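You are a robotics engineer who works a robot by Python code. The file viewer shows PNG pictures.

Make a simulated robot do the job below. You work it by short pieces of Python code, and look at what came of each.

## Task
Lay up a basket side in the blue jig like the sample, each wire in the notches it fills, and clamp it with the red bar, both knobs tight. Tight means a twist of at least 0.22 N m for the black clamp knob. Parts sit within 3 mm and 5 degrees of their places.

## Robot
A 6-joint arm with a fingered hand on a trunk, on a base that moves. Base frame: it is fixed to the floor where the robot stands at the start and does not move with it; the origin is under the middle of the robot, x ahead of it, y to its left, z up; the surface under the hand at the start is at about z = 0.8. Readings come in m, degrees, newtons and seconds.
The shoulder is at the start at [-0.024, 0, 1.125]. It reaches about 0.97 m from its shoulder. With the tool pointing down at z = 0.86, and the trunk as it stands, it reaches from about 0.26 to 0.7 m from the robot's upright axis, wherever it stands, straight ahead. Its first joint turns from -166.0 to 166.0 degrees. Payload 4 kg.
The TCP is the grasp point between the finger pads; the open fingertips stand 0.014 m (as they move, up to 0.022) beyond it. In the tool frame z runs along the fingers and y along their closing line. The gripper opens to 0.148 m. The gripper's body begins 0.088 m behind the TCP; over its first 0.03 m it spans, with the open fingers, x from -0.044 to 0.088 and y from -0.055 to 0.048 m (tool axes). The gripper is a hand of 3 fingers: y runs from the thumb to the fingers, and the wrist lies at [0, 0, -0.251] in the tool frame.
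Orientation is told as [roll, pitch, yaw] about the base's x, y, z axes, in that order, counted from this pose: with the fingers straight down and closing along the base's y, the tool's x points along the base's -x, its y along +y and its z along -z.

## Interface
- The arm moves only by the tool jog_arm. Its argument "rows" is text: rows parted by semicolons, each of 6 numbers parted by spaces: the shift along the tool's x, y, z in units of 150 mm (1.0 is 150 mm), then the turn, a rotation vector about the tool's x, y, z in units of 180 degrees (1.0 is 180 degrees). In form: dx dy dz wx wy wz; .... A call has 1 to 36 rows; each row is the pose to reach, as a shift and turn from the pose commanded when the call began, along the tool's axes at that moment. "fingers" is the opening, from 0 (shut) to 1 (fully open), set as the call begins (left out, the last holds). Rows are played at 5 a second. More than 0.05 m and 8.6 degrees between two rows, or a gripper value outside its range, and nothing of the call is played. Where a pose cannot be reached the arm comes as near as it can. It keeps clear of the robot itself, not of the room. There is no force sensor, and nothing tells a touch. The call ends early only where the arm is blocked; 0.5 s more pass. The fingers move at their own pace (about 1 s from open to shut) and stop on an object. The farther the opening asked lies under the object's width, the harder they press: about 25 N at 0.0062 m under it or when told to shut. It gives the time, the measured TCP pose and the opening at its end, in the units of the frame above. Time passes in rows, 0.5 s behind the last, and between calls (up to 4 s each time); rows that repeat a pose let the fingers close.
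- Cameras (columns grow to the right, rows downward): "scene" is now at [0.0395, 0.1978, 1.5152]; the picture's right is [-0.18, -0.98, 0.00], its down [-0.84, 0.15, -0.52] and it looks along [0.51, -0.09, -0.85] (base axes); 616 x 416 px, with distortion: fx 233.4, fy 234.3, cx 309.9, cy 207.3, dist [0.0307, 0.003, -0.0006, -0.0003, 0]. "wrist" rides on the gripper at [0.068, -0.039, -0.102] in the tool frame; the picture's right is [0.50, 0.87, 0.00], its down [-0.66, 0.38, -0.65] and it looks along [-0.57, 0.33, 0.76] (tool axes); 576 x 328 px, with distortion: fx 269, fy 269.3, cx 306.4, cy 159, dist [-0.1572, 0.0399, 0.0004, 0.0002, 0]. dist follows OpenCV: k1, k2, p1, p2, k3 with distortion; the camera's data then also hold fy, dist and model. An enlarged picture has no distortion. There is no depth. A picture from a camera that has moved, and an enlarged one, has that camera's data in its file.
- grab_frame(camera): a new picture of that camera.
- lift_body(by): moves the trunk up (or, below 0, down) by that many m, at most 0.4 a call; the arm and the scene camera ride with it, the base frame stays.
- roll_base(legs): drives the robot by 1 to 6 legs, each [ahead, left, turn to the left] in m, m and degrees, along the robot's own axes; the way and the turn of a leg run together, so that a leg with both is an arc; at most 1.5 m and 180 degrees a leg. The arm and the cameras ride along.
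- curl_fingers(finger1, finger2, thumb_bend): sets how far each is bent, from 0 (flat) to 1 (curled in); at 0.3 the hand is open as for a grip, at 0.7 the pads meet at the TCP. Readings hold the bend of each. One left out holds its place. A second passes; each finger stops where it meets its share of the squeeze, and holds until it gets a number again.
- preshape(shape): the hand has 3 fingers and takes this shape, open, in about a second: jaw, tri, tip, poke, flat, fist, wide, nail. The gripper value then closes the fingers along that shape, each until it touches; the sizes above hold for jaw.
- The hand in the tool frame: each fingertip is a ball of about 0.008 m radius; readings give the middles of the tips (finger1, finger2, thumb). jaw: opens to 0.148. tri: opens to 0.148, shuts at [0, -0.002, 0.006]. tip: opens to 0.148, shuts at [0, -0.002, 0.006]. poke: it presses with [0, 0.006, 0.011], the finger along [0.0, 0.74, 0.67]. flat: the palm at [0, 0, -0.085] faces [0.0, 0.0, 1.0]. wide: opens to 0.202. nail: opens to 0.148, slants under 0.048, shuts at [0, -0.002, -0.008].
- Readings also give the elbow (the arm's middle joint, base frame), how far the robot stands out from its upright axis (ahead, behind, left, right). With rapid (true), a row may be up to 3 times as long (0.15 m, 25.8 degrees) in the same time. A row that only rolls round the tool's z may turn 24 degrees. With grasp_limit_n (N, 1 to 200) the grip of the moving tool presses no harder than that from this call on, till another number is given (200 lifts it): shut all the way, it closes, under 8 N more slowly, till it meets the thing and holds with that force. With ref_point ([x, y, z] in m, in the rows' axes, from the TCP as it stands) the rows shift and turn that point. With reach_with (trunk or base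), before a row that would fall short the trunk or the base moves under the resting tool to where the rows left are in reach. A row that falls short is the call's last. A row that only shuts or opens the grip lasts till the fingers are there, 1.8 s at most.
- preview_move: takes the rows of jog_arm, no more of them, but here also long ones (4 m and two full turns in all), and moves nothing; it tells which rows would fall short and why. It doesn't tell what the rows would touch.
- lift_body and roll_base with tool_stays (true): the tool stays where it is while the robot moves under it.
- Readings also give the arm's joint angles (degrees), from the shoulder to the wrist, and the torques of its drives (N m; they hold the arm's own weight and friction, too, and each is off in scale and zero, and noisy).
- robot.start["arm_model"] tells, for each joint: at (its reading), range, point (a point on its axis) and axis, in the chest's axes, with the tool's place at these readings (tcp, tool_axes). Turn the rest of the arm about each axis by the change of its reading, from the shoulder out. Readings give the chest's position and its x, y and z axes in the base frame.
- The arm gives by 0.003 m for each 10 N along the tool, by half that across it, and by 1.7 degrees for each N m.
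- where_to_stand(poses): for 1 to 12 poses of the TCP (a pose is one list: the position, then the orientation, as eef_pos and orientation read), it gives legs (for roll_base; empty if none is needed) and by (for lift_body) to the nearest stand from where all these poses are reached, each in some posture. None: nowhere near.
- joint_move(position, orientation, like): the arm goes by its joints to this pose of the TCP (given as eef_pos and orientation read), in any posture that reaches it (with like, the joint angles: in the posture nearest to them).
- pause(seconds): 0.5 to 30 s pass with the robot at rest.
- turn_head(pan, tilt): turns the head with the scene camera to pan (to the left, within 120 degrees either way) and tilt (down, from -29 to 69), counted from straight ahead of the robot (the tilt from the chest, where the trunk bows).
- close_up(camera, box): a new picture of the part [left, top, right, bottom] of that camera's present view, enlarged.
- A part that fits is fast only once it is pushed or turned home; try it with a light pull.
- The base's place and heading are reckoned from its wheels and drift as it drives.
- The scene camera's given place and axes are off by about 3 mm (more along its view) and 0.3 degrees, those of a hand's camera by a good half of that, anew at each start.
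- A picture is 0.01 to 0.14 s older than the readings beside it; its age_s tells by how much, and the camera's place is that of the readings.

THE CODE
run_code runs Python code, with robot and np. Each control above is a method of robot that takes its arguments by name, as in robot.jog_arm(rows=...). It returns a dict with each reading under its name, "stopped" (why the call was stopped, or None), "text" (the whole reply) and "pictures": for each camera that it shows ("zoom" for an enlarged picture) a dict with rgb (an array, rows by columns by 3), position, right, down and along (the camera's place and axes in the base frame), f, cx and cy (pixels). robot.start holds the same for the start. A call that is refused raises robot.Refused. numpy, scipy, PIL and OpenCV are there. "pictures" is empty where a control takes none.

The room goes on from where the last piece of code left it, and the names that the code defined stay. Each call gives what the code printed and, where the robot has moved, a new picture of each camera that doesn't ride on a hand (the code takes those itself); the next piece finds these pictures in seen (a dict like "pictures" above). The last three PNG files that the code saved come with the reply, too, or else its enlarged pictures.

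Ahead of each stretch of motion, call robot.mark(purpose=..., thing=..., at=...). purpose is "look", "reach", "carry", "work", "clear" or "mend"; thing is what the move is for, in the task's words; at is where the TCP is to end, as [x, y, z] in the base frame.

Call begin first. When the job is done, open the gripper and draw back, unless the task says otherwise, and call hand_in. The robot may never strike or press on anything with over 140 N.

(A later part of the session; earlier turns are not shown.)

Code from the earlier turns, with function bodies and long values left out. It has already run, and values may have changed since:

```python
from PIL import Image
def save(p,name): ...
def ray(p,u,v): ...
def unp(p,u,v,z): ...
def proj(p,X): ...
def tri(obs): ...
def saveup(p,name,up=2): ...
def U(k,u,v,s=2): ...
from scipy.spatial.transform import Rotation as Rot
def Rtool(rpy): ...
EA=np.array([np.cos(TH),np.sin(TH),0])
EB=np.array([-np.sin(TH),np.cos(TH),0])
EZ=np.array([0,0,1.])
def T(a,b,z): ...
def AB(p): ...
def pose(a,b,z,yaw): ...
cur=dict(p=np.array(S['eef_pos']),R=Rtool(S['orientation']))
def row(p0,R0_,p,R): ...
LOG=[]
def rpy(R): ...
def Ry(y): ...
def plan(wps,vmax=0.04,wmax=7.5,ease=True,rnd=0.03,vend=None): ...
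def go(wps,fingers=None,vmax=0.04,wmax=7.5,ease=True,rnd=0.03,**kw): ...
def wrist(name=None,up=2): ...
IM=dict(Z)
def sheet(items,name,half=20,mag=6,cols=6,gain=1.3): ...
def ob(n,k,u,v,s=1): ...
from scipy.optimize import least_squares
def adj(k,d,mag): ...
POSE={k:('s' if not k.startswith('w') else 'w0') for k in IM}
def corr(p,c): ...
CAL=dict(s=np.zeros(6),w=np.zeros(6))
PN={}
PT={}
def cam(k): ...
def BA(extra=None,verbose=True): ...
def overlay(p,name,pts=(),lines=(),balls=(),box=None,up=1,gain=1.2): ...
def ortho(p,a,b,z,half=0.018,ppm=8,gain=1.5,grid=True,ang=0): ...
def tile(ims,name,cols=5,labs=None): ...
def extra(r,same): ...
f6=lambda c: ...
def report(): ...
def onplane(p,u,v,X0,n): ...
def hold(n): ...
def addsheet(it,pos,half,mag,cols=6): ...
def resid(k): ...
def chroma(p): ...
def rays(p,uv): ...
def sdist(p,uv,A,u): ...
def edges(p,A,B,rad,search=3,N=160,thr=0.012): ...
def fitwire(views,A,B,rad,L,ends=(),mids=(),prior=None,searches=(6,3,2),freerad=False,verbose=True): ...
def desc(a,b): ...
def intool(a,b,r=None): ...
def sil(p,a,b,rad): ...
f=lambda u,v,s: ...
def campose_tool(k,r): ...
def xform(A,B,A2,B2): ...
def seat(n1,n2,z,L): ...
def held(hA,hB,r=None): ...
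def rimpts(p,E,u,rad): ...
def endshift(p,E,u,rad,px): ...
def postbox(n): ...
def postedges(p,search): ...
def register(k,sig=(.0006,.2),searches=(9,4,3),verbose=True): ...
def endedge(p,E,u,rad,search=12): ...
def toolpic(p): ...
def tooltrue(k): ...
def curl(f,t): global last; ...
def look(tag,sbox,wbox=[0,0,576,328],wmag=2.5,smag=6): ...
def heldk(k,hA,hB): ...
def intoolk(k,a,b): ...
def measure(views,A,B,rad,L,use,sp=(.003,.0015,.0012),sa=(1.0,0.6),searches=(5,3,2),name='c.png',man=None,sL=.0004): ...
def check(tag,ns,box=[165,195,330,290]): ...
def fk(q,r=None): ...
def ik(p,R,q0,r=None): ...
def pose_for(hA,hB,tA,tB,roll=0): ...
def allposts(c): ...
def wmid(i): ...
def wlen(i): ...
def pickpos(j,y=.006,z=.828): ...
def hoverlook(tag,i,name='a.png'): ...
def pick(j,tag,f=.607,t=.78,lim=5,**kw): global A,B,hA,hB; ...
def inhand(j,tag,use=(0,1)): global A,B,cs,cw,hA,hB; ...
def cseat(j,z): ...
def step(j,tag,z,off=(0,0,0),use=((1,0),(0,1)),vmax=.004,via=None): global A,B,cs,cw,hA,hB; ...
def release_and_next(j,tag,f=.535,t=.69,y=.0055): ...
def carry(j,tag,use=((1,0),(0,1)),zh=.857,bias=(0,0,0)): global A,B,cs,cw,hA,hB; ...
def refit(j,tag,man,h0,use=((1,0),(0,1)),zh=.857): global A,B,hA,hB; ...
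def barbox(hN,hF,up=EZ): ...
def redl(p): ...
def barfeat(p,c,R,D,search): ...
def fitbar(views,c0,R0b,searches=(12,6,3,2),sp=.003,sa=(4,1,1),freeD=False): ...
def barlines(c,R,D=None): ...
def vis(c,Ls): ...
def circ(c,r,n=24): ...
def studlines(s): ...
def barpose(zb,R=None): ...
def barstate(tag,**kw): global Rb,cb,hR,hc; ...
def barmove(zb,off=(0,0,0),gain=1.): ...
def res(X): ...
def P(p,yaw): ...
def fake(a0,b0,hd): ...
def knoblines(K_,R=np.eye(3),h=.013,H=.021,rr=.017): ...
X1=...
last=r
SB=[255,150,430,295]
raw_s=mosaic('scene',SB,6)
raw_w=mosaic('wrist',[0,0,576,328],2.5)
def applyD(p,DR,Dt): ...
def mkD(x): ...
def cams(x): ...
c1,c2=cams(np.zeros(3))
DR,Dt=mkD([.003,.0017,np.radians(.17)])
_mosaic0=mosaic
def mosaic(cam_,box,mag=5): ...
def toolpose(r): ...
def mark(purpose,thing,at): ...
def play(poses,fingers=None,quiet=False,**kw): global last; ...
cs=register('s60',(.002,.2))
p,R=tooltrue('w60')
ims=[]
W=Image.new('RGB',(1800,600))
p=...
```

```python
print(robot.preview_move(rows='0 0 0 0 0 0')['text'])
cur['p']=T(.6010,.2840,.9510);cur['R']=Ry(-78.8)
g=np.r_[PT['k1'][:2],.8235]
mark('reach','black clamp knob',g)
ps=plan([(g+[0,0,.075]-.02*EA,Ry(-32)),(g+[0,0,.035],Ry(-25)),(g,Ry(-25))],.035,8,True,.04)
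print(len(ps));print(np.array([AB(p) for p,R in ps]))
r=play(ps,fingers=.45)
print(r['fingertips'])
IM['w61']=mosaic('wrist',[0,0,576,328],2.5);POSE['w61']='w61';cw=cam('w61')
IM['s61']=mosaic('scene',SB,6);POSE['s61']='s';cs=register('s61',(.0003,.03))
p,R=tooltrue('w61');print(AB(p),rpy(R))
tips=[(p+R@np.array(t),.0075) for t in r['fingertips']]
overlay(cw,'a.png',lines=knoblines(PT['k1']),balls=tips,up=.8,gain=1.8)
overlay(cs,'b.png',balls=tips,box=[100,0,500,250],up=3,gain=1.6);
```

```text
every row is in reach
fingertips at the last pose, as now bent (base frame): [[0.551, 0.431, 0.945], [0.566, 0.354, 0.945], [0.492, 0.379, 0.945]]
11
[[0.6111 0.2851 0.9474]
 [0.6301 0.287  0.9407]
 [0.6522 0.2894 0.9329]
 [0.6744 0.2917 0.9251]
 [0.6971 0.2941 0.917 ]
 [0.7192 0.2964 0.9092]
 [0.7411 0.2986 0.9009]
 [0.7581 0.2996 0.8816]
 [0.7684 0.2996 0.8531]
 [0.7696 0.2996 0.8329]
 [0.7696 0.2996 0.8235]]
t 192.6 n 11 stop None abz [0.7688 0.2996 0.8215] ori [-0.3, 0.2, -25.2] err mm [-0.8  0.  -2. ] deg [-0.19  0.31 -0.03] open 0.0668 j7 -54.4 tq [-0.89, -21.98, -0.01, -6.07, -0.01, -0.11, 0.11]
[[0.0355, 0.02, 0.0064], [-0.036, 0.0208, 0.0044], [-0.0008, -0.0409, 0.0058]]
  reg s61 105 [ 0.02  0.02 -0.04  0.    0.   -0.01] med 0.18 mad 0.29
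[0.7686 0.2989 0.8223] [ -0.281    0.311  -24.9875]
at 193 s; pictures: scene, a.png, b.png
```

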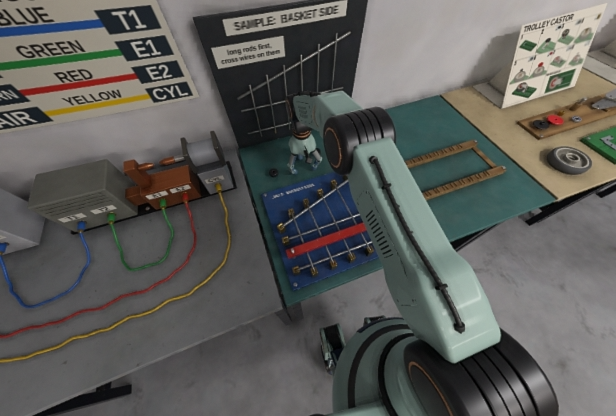

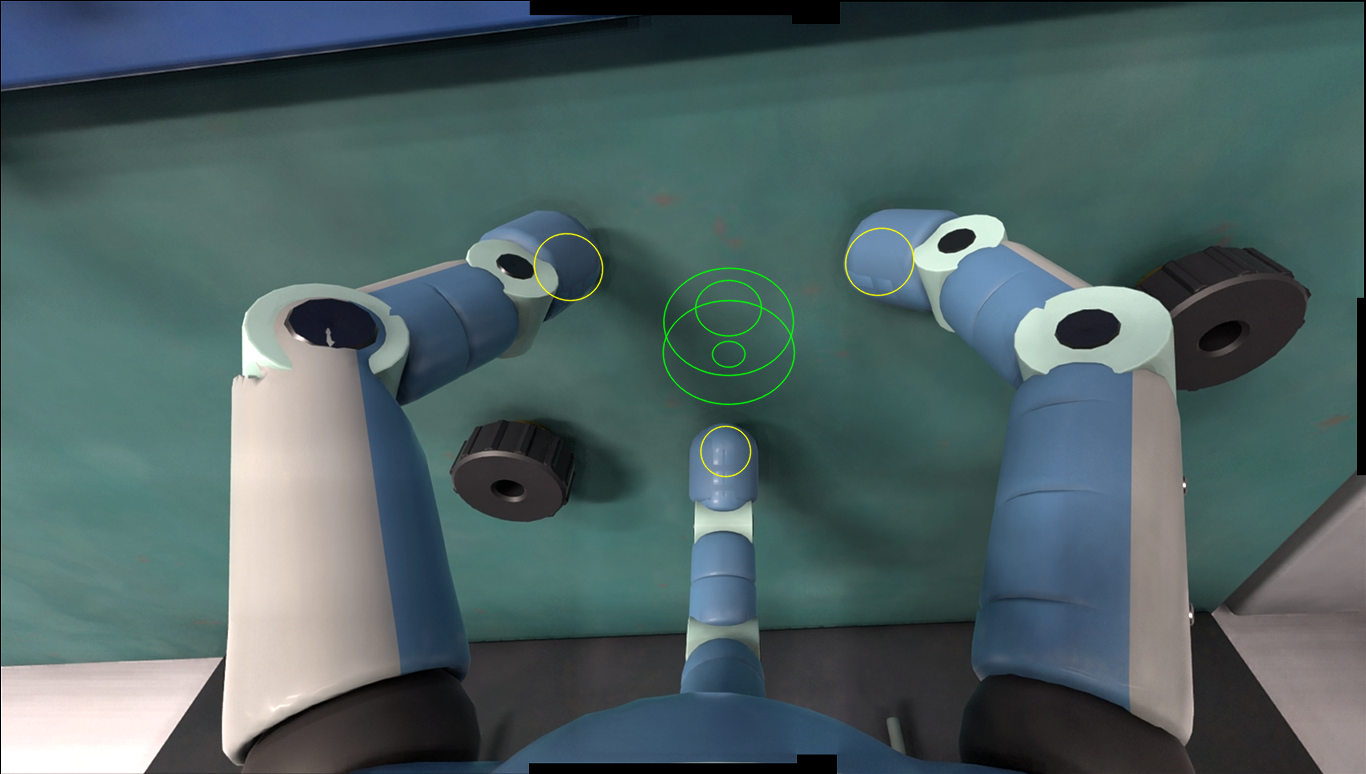

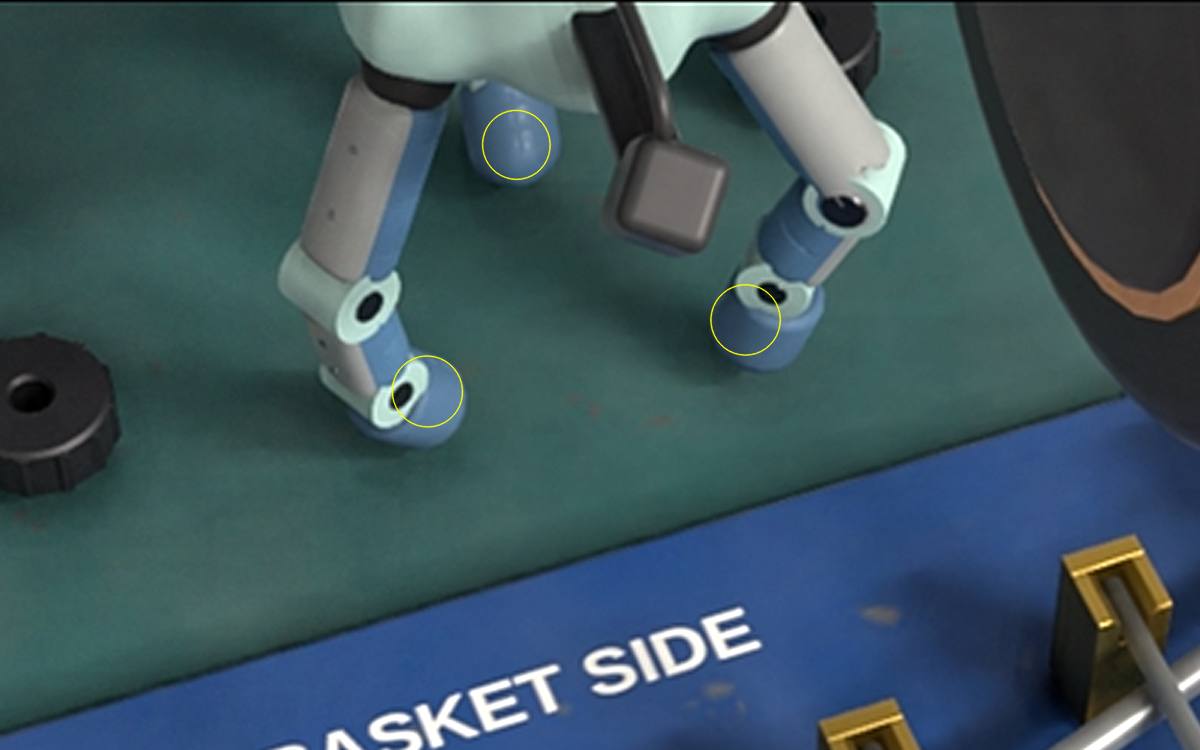

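```python
print(r['text'])
Kn=onplane(cw,507/.8,485/.8,X1,EZ);print('k1 now',AB(Kn),'k2',AB(onplane(cw,1220/.8,336/.8,X1,EZ)))
c60=cam('s60')
a_=overlay(c60,None,lines=knoblines(PT['k1'])+knoblines(PT['k2']),box=[50,0,450,250],up=2.5,gain=2)
b_=overlay(cs,None,lines=knoblines(Kn)+knoblines(PT['k2']),box=[50,0,450,250],up=2.5,gain=2)
Image.fromarray(np.vstack([a_,b_])).save('a.png')
overlay(cs,'b.png',up=1.2);
c=mosaic('wrist',[150,150,300,260],6);Image.fromarray((c['rgb']*2.).clip(0,255).astype(np.uint8)).save('c.png')
```

```text
time: 192.6
eef_pos: [0.6982, 0.4329, 0.8215]
orientation: [-0.3, 0.2, -25.2]
opening: 0.0668
shape: jaw
bend: [0.52, 0.52, 0.52]
fingertips: [[0.0355, 0.02, 0.0064], [-0.036, 0.0208, 0.0044], [-0.0008, -0.0409, 0.0058]]
joint angles: [-9.9, 63.1, 0.0, 49.7, -1.7, 60.0, -54.4]
joint torques: [-0.89, -21.98, -0.01, -6.07, -0.01, -0.11, 0.11]
elbow: [0.3858, 0.3764, 1.2155]
joints allow a turn about the tool's z of: [220.0, -110.0]
trunk travel left (down, up): [-0.275, 0.042]
robot x, y, heading: [0.0516, 0.3196, -0.1]
stands out: [0.723, 0.278, 0.345, 0.26]
chest position: [-0.0034, 0.3175, 1.1288]
chest axes: [[0.9912, -0.0028, -0.1323], [0.0028, 1.0, 0.0], [0.1323, -0.0003, 0.9912]]
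head pan, tilt: [-10.3, 58.6]
k1 now [0.8137 0.2272 0.8224] k2 [0.7755 0.4169 0.8224]
at 193 s; pictures: a.png, b.png, c.png
```

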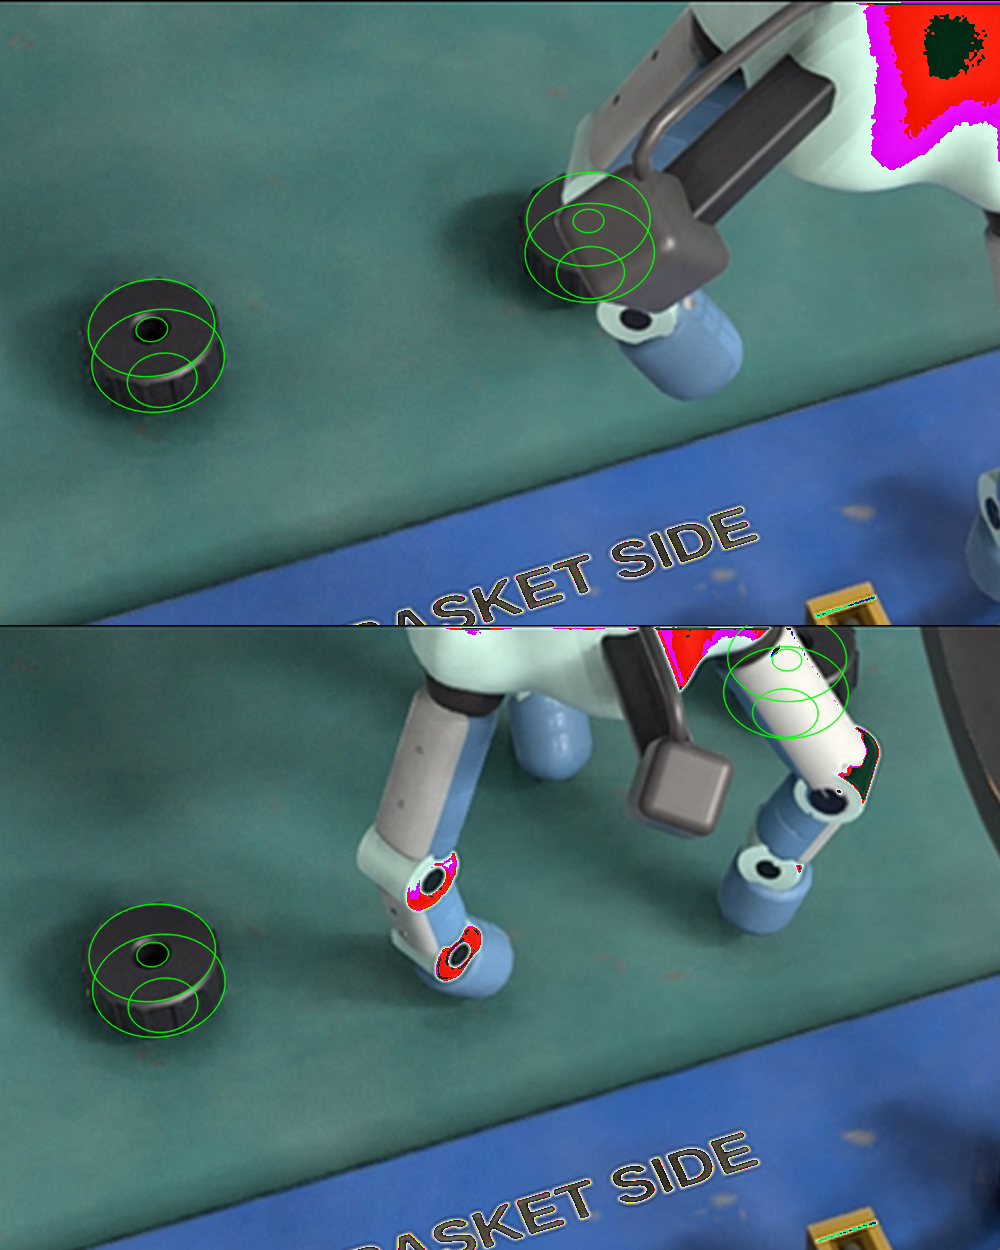

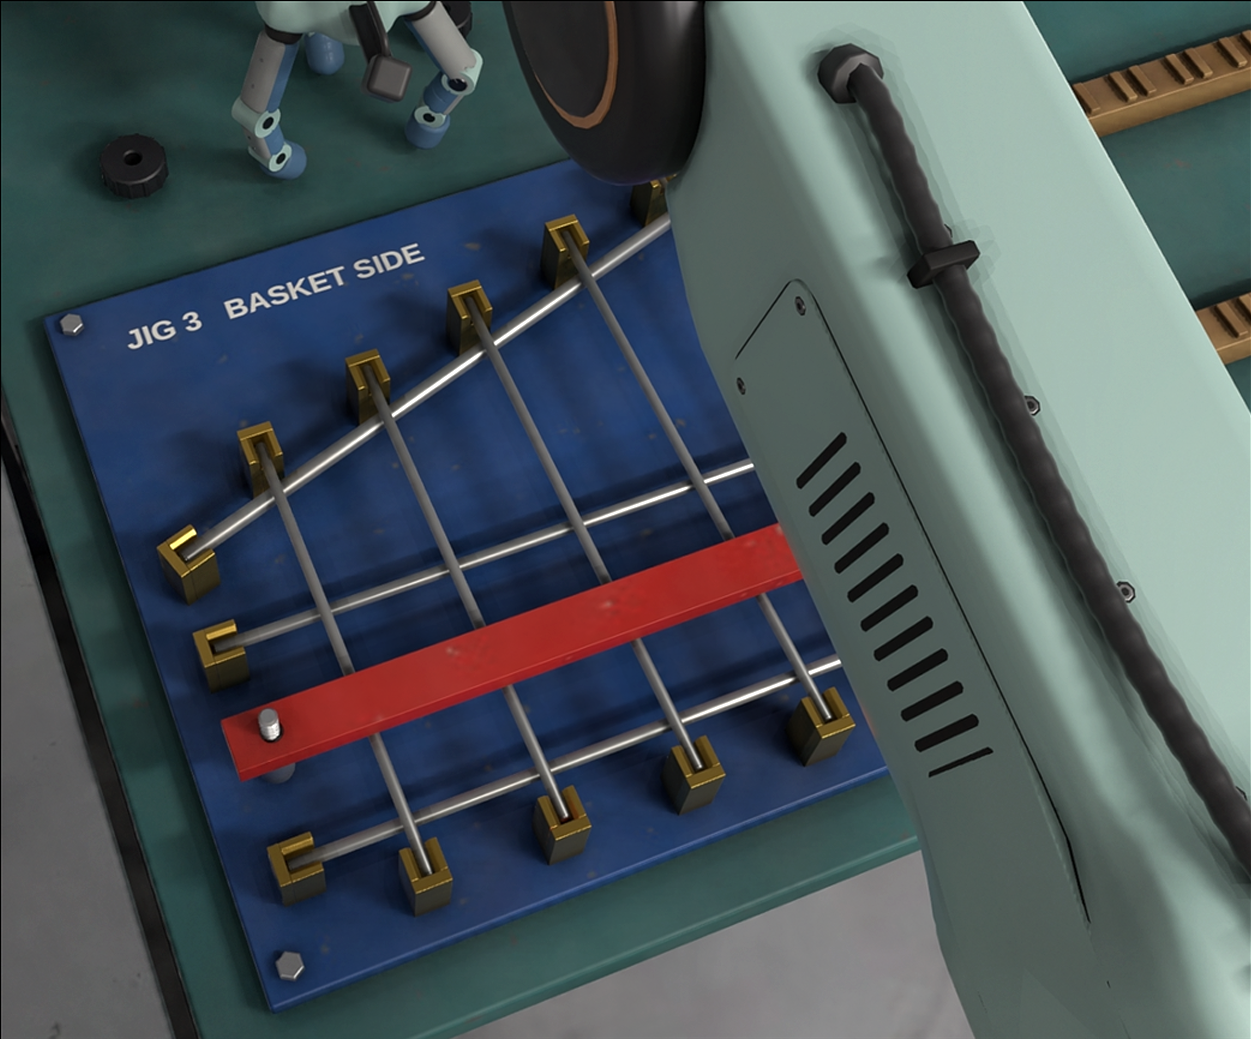

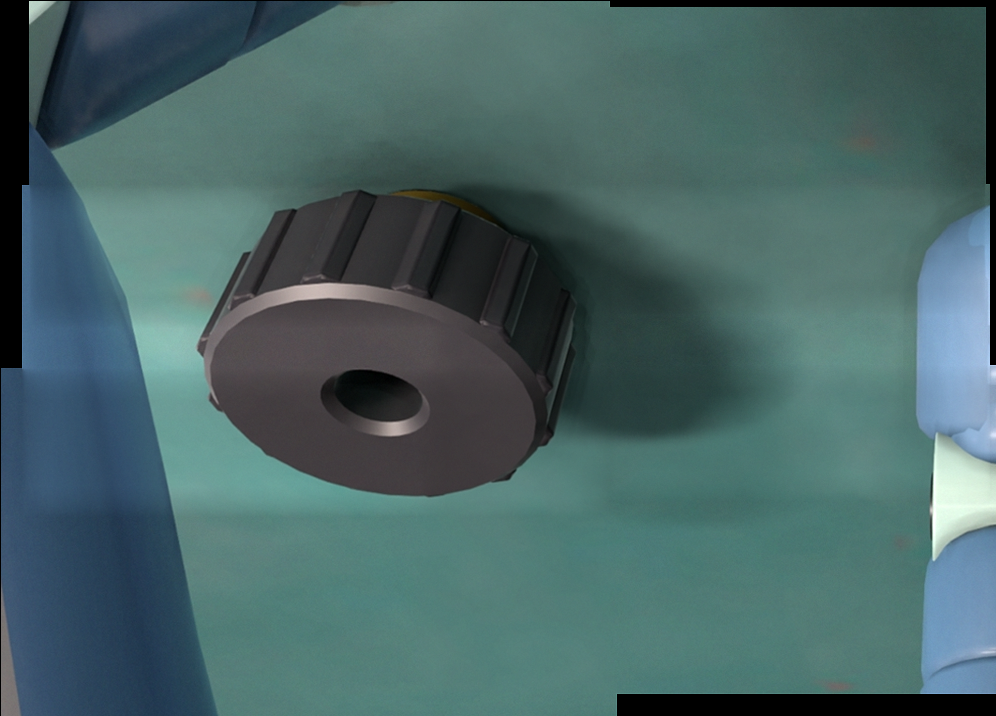

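```python
IM['w62']=mosaic('wrist',[150,120,390,260],5);POSE['w62']='w62';cw=cam('w62')
IM['s62']=mosaic('scene',[255,130,430,295],6);POSE['s62']='s';cs=register('s62',(.0003,.03))
def crop(c,X,h,lines=(),gain=2.0,size=600,balls=()):
    uv=proj(c,X)[0];x0,y0=int(uv[0]-h),int(uv[1]-h)
    return overlay(c,None,lines=lines,balls=balls,box=[x0,y0,x0+2*h,y0+2*h],up=size/2/h,gain=float(gain)),(x0,y0,size/2/h)
Kt=Kn+[0,0,.0008]
a_,ia=crop(cw,Kt,180,knoblines(Kt),size=800);b_,ib=crop(cs,Kt,60,knoblines(Kt),size=800)
Image.fromarray(np.hstack([a_,b_])).save('a.png');print(ia,ib)
for y in (-25,):
  for z in (.823,.87): print(ik(np.r_[Kn[:2],z],Ry(y),last['joint angles']))
def preview(poses): print(robot.preview_move(rows='; '.join(row(cur['p'],cur['R'],p,R) for p,R in poses))['text'])
preview([(np.r_[Kn[:2],.865],Ry(-25)),(np.r_[Kn[:2],.823],Ry(-25))])
```

```text
reg s62 103 [ 0.02  0.03 -0.05  0.    0.   -0.01] med 0.03 mad 0.27
(128, 304, 2.2222222222222223) (304, 70, 6.666666666666667)
(array([ -4.5,  80.6,   0. ,  12.1,  -0.6,  78.1, -60.6]), 0.0072)
(array([ -4.5,  76.9,   0. ,  12.1,  -0.6,  82. , -60.6]), 0.0061)
would fall short: row 1, 2 (row 1: the arm is stretched; short by 0.014 m and 0.0 degrees; no clear posture reaches the last pose from here; it does with the base 0.1 m ahead and 0.0 to the left; it does with the tool turned by [5.0, -14.0, 0.0] degrees about the base axes; with reach_with the robot looks for a place from which the rows are in reach)
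fingertips at the last pose, as now bent (base frame): [[0.732, 0.403, 0.816], [0.796, 0.374, 0.817], [0.737, 0.333, 0.816]]
at 193 s; pictures: scene, a.png
```

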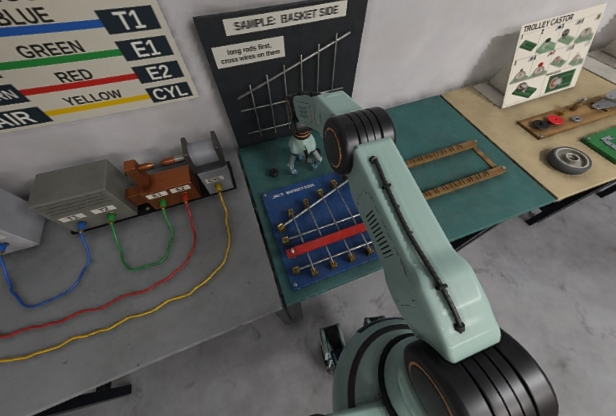

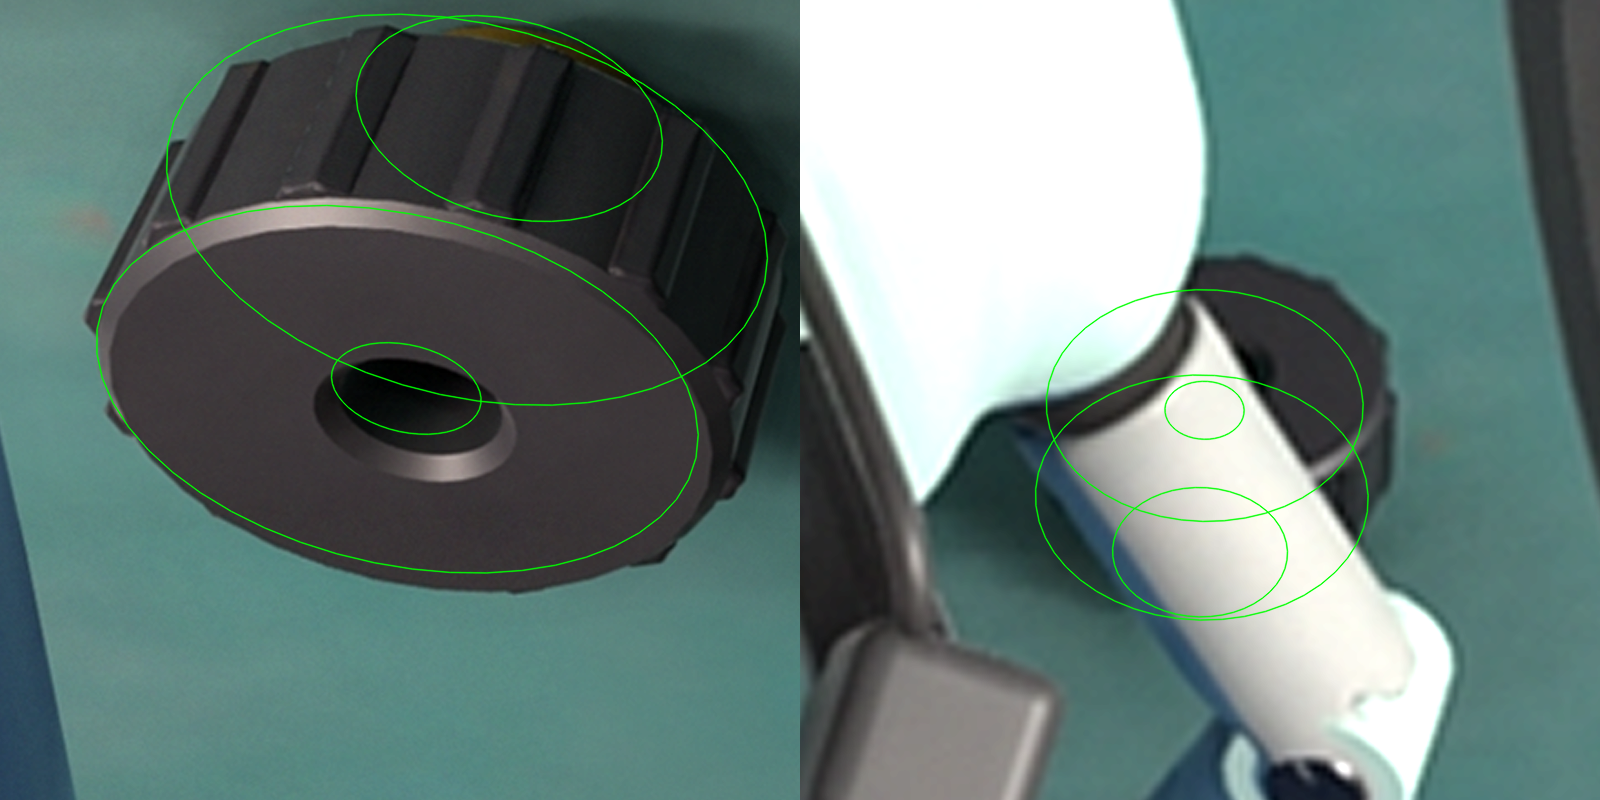

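```python
Xn,e=tri([(cw,128+418/2.2222,304+404/2.2222),(cs,304+430/6.667,70+372/6.667)]);print(AB(Xn),e)
c61=cam('w61')
print('board foot',[AB(onplane(c61,u/.8,v/.8,T(0,0,.803),EZ)) for u,v in [(480,641),(900,620),(1200,610)]])
print('board from scene',[AB(onplane(cam('s62'),u,v,T(0,0,.803),EZ)) for u,v in [(100,100)]])
r_=fake(.158,.235,0)
for nm,p in [('k1',np.r_[Xn[:2],.823]),('k1up',np.r_[Xn[:2],.90]),('k2',PT['k2']),('sR',PT['sR']),('sL',PT['sL'])]:
    print(nm,ik(p,Ry(0),[0,50,0,70,0,50,-80],{'chest axes':last['chest axes'],'chest position':np.array(last['chest position'])+T(.048,-.07,0)}))
Image.fromarray(overlay(cs,None,box=[0,0,700,300],up=2,gain=2.)).save('a.png')
```

```text
[0.8287 0.2184 0.8108] [array([-1.7, -2. ]), array([-0.4, -0.3])]
board foot [array([0.9595, 0.1525, 0.803 ]), array([0.9566, 0.3664, 0.803 ]), array([0.9598, 0.5073, 0.803 ])]
board from scene [array([0.9251, 0.3829, 0.803 ])]
k1 (array([ -9.2,  66.2,   0. ,  42.6,  -1.4,  63.6, -80.4]), 0.0)
k1up (array([ -9.3,  59.5,   0. ,  43.4,  -1.3,  69.5, -80.4]), 0.0)
k2 (array([-26.2,  60.1,   0. ,  57.3,  -4. ,  55.9, -61.8]), 0.0)
sR (array([  18.3,   19.8,    0. ,  135.1,    7.7,   18. , -115.7]), 0.0)
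sL (array([-46.3,  23.5,   0. , 130.9, -15.4,  21. , -29.7]), 0.0)
at 193 s; pictures: a.png
```

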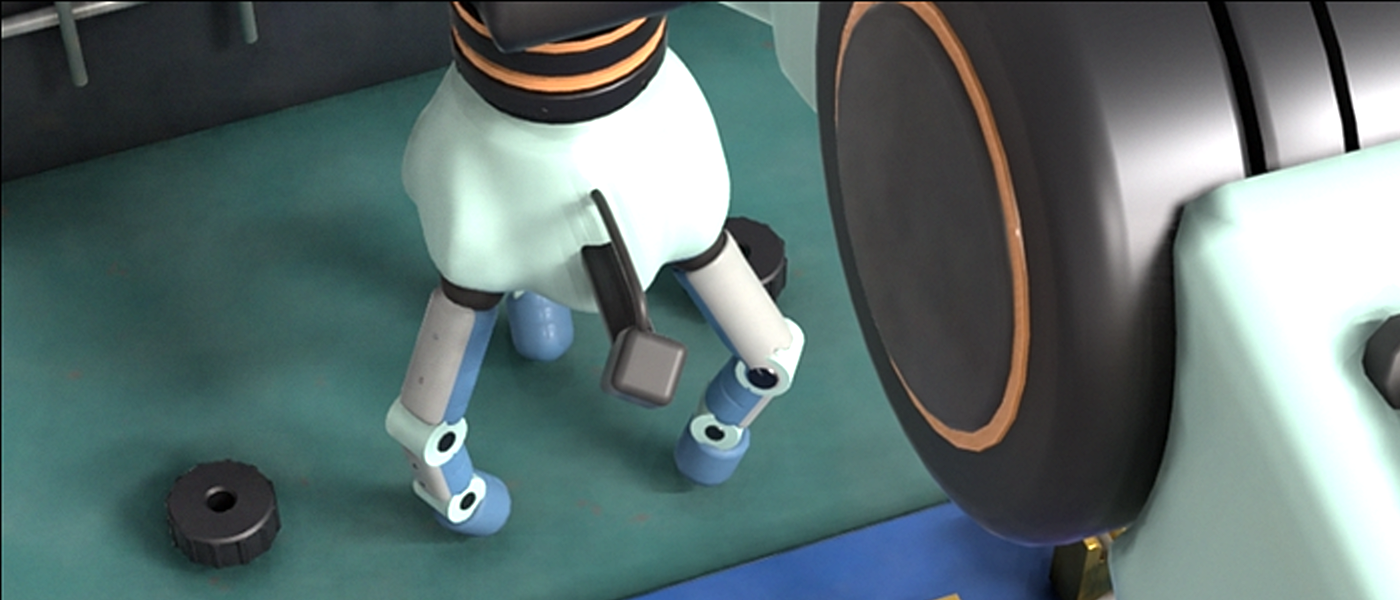

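```python
PT['k1']=T(.817,.224,.8232)
mark('mend','black clamp knob',T(.817,.224,.875))
p0=cur['p'].copy()
r=go([(p0+[0,0,.035],cur['R']),(T(.769,.274,.878),cur['R'])],vmax=.03,rnd=.02)
before=toolpose(last);cmd_before=(cur['p'].copy(),cur['R'].copy())
d=T(.048,-.05,0)
r=robot.roll_base(legs=[[round(float(d[0]),3),round(float(d[1]),3),0]]);last=r
print(r['text'])
after=toolpose(r);print(AB(after[0]),AB(after[0]-before[0]))
```

```text
t 194.0 n 5 stop None abz [0.7701 0.2746 0.8783] ori [-0.2, 0.2, -25.2] err mm [1.1 0.6 0.3] deg [-0.1   0.27 -0.03] open 0.0668 j7 -56.5 tq [-0.91, -20.97, 0.19, -6.82, -0.17, 0.01, 0.11]
time: 195.4
eef_pos: [0.757, 0.3669, 0.8783]
orientation: [-0.3, 0.3, -25.3]
opening: 0.0668
shape: jaw
bend: [0.52, 0.52, 0.52]
fingertips: [[0.0355, 0.02, 0.0064], [-0.036, 0.0208, 0.0044], [-0.0008, -0.0409, 0.0058]]
joint angles: [-8.0, 58.0, 0.0, 50.5, -1.3, 64.3, -56.5]
joint torques: [-1.12, -20.82, 0.25, -6.48, 0.07, -0.05, 0.06]
elbow: [0.4344, 0.3201, 1.2454]
trunk travel left (down, up): [-0.275, 0.042]
robot x, y, heading: [0.1074, 0.2787, -0.1]
stands out: [0.728, 0.278, 0.344, 0.26]
chest position: [0.0511, 0.2771, 1.1296]
chest axes: [[0.9912, -0.0034, -0.1326], [0.0034, 1.0, 0.0003], [0.1326, -0.0008, 0.9912]]
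head pan, tilt: [-10.3, 58.6]
[0.8147 0.224  0.8783] [ 0.0446 -0.0506  0.    ]
at 195 s; pictures: scene
```

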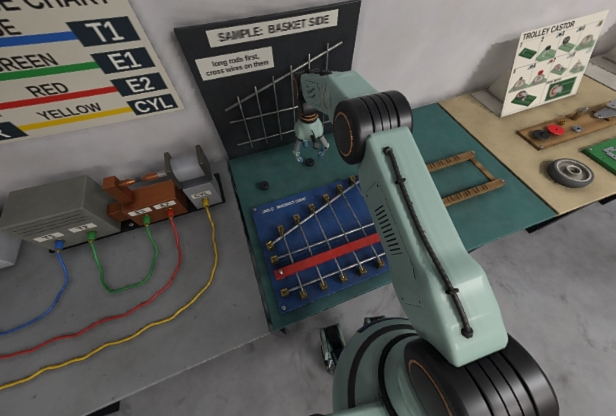

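```python
SB=[245,145,430,310]
raw_s=mosaic('scene',SB,6)
x=np.zeros(6);sc=np.r_[.01,.01,np.radians(1),.001,np.radians([.1,.1])]
def mk(x):
    R_=Rot.from_rotvec(x[4]*EA+x[5]*EB+x[2]*EZ).as_matrix();c0=T(.5,.26,.84);return R_,c0-R_@c0+T(x[0],x[1],x[3])
cm=lambda x:corr(applyD(raw_s,*mk(x)),CAL['s'])
for s in (14,8,4,3):
    E=postedges(cm(x),s)
    o=least_squares(lambda x:np.r_[x/sc,((proj(cm(x),E[:,:3])-E[:,3:5])*E[:,5:]).sum(1)/1.2],x,x_scale=.001,loss='cauchy');x=o.x
print(len(E),(x[[0,1,3]]*1e3).round(2),np.degrees(x[[4,5,2]]).round(2),np.median(np.abs(o.fun[6:]*1.2)).round(2))
R_,t_=mkD(x[:3]);DR,Dt=R_@DR,R_@Dt+t_
IM['s63']=applyD(raw_s,R_,t_);POSE['s63']='s';cs=register('s63',(.002,.2));CAL['s']=CAL['s']+PN['s_s63'];PN['s_s63']=np.zeros(6)
IM['w63']=mosaic('wrist',[180,20,440,220],4);POSE['w63']='w63';cw=cam('w63')
print(AB(toolpose(last)[0]),AB(tooltrue('w63')[0]))
a_,ia=crop(cw,PT['k1'],140,knoblines(PT['k1']),size=800);b_,ib=crop(cs,PT['k1'],50,knoblines(PT['k1']),size=800)
Image.fromarray(np.hstack([a_,b_])).save('a.png');print(ia,ib)
overlay(cs,'b.png',pts=allposts(cs),up=1.1);
```

```text
143 [ 0.66  0.13 -0.51] [ 0.   -0.    0.06] 0.26
  reg s63 143 [ 0.11  0.29  0.45  0.   -0.01  0.  ] med 0.01 mad 0.27
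[0.8154 0.2245 0.8783] [0.8174 0.2246 0.8773]
(423, 203, 2.857142857142857) (332, 55, 8.0)
at 195 s; pictures: a.png, b.png
```

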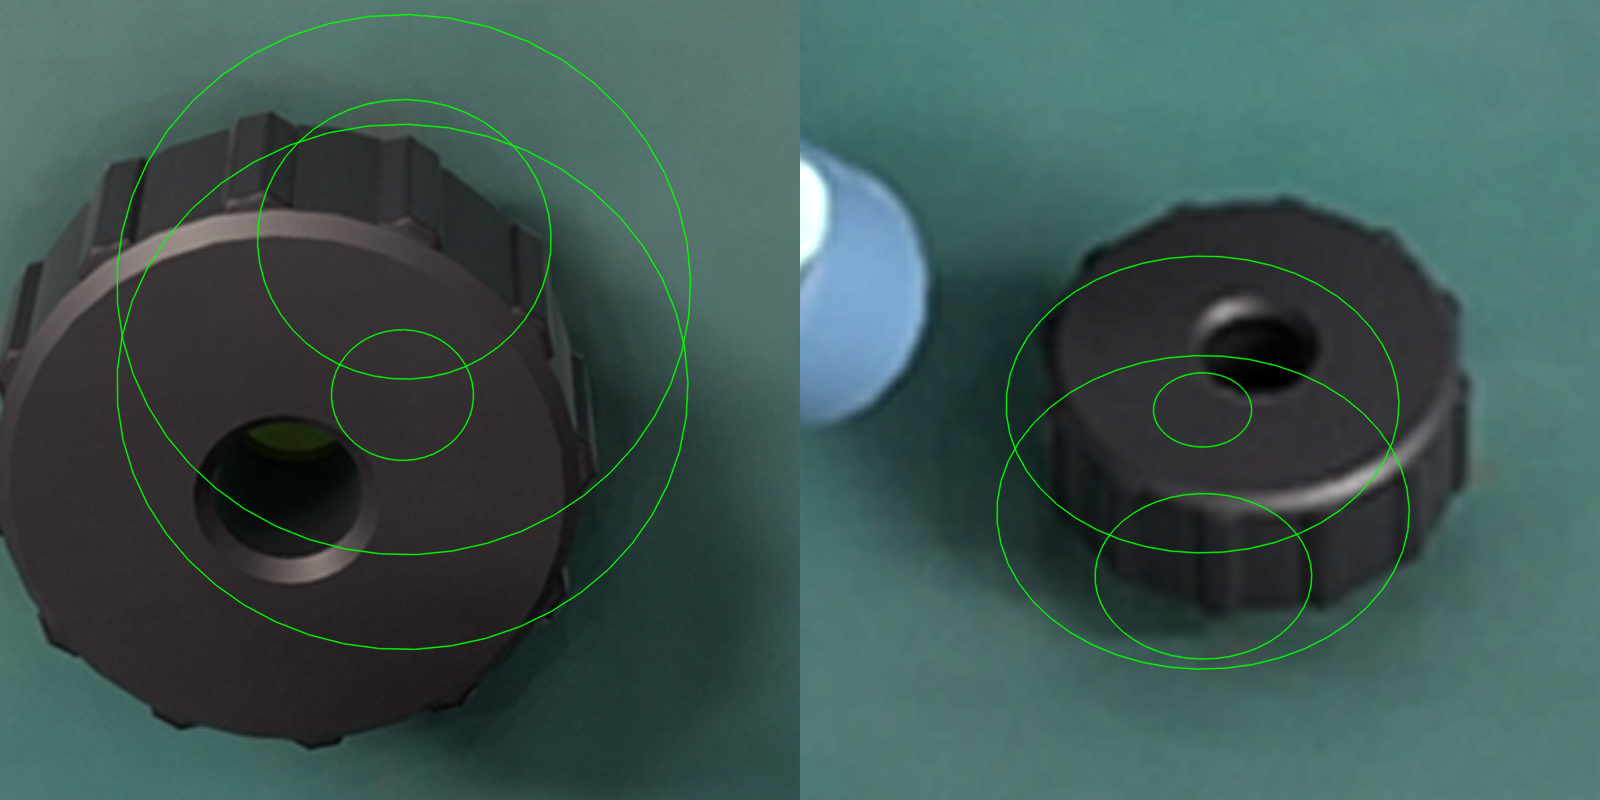

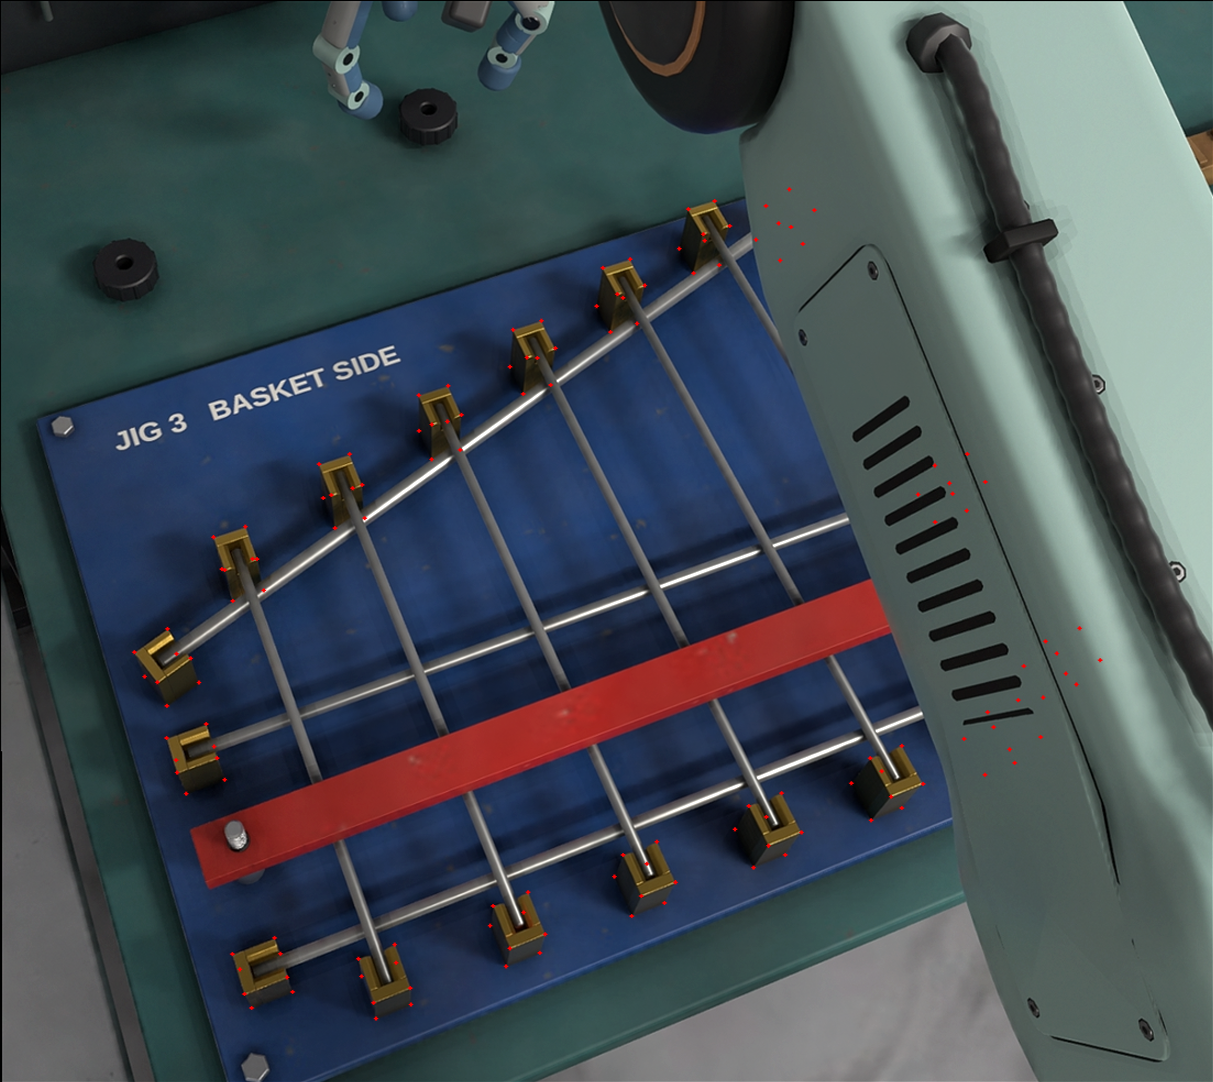

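```python
Xw=onplane(cw,423+288/2.857,203+487/2.857,X1,EZ);Xs=onplane(cs,332+457/8,55+353/8,X1,EZ);print(AB(Xw),AB(Xs))
IM['w64']=mosaic('wrist',[180,20,440,220],4);POSE['w64']='w64';cw2=cam('w64')
IM['s64']=mosaic('scene',SB,6);POSE['s64']='s';cs2=register('s64',(.0003,.03))
Kt=Xs+[0,0,.0008]
a_,ia=crop(cw2,Kt,140,knoblines(Kt),size=800);b_,ib=crop(cs2,Kt,50,knoblines(Kt),size=800)
Image.fromarray(np.hstack([a_,b_])).save('a.png');print(ia,ib)
for k in ['s61','s62','s63','s64']: print(k,AB(cam(k)['position']))
ims=[crop(cam(k),Kt,50,knoblines(Kt)[:2],size=450)[0] for k in ['s61','s62','s63','s64']]
Image.fromarray(np.hstack(ims)).save('b.png')
```

```text
[0.8221 0.2169 0.8224] [0.8211 0.2177 0.8224]
  reg s64 143 [ 0.    0.01  0.02  0.   -0.   -0.  ] med 0.01 mad 0.26
(387, 230, 2.857142857142857) (339, 48, 8.0)
s61 [0.1855 0.4906 1.5123]
s62 [0.1855 0.4906 1.5123]
s63 [0.2327 0.4403 1.5123]
s64 [0.2327 0.4403 1.5123]
at 195 s; pictures: a.png, b.png
```

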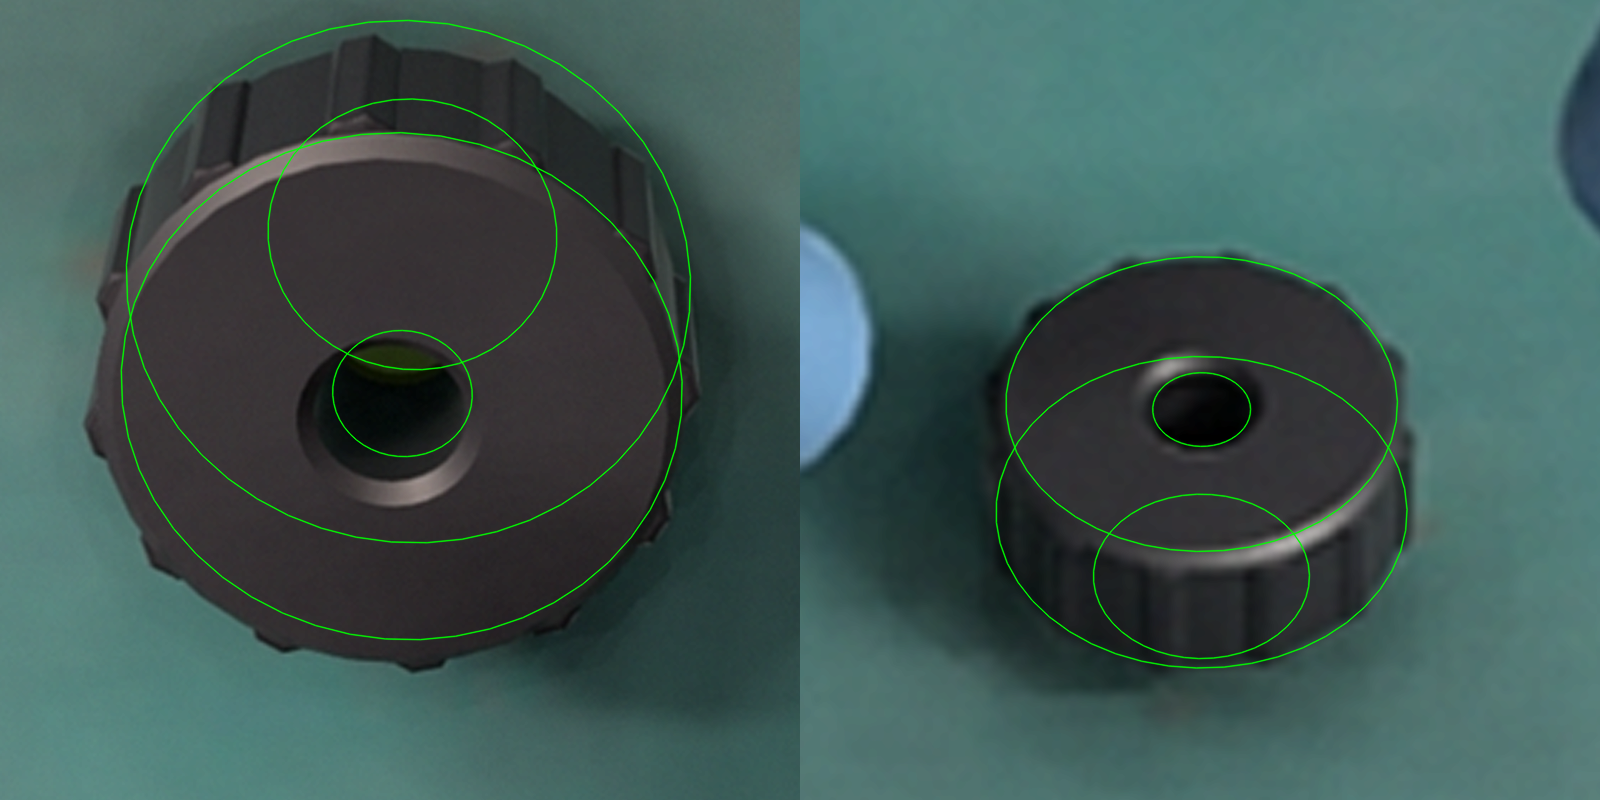

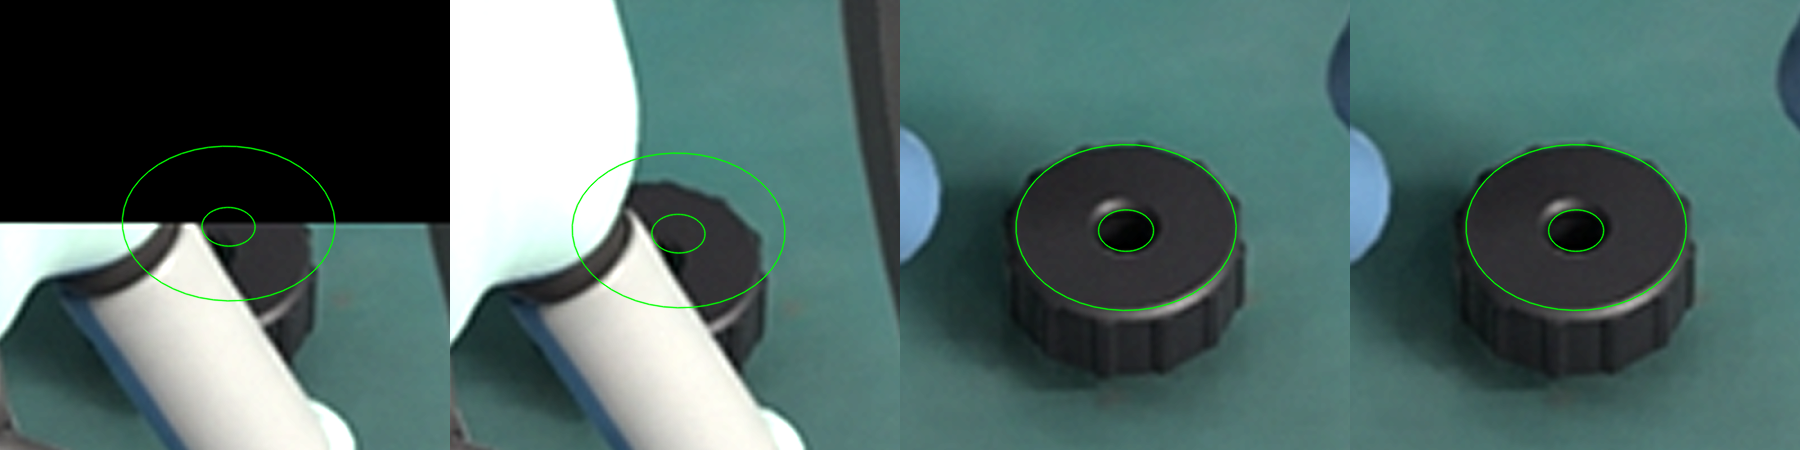

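```python
PT['k1']=Xs+[0,0,.0008]
cur['p']=T(.8166,.2244,.878);cur['R']=Ry(-24.92)
g=np.r_[PT['k1'][:2],.8240]+T(.0005,0,0)
mark('reach','black clamp knob',g)
r=go([(g+[0,0,.03],Ry(-25)),(g,Ry(-25))],vmax=.02,rnd=.015)
print(r['fingertips'])
IM['w65']=mosaic('wrist',[180,20,440,220],4);POSE['w65']='w65';cw=cam('w65')
IM['s65']=mosaic('scene',SB,6);POSE['s65']='s';cs=register('s65',(.0003,.03))
p,R=tooltrue('w65');print(AB(p),rpy(R))
tips=[(p+R@np.array(t),.0075) for t in r['fingertips']]
a_,ia=crop(cw,PT['k1'],380,knoblines(PT['k1']),size=800,balls=tips);b_,ib=crop(cs,PT['k1'],100,knoblines(PT['k1']),size=800,balls=tips)
Image.fromarray(np.hstack([a_,b_])).save('a.png');print(ia,ib)
```

```text
t 196.7 n 5 stop None abz [0.8195 0.218  0.824 ] ori [-0.3, 0.3, -25.3] err mm [-2.1  0.4  0. ] deg [-0.14  0.4  -0.07] open 0.0668 j7 -57.1 tq [-1.21, -21.89, -0.16, -5.92, -0.1, -0.18, 0.09]
[[0.0355, 0.02, 0.0064], [-0.036, 0.0208, 0.0044], [-0.0008, -0.0409, 0.0058]]
  reg s65 139 [-0.02  0.08 -0.1  -0.01 -0.   -0.  ] med 0.01 mad 0.27
[0.8198 0.2172 0.8236] [ -0.2995   0.1744 -25.036 ]
(191, 177, 1.0526315789473684) (289, -1, 4.0)
at 197 s; pictures: scene, a.png
```

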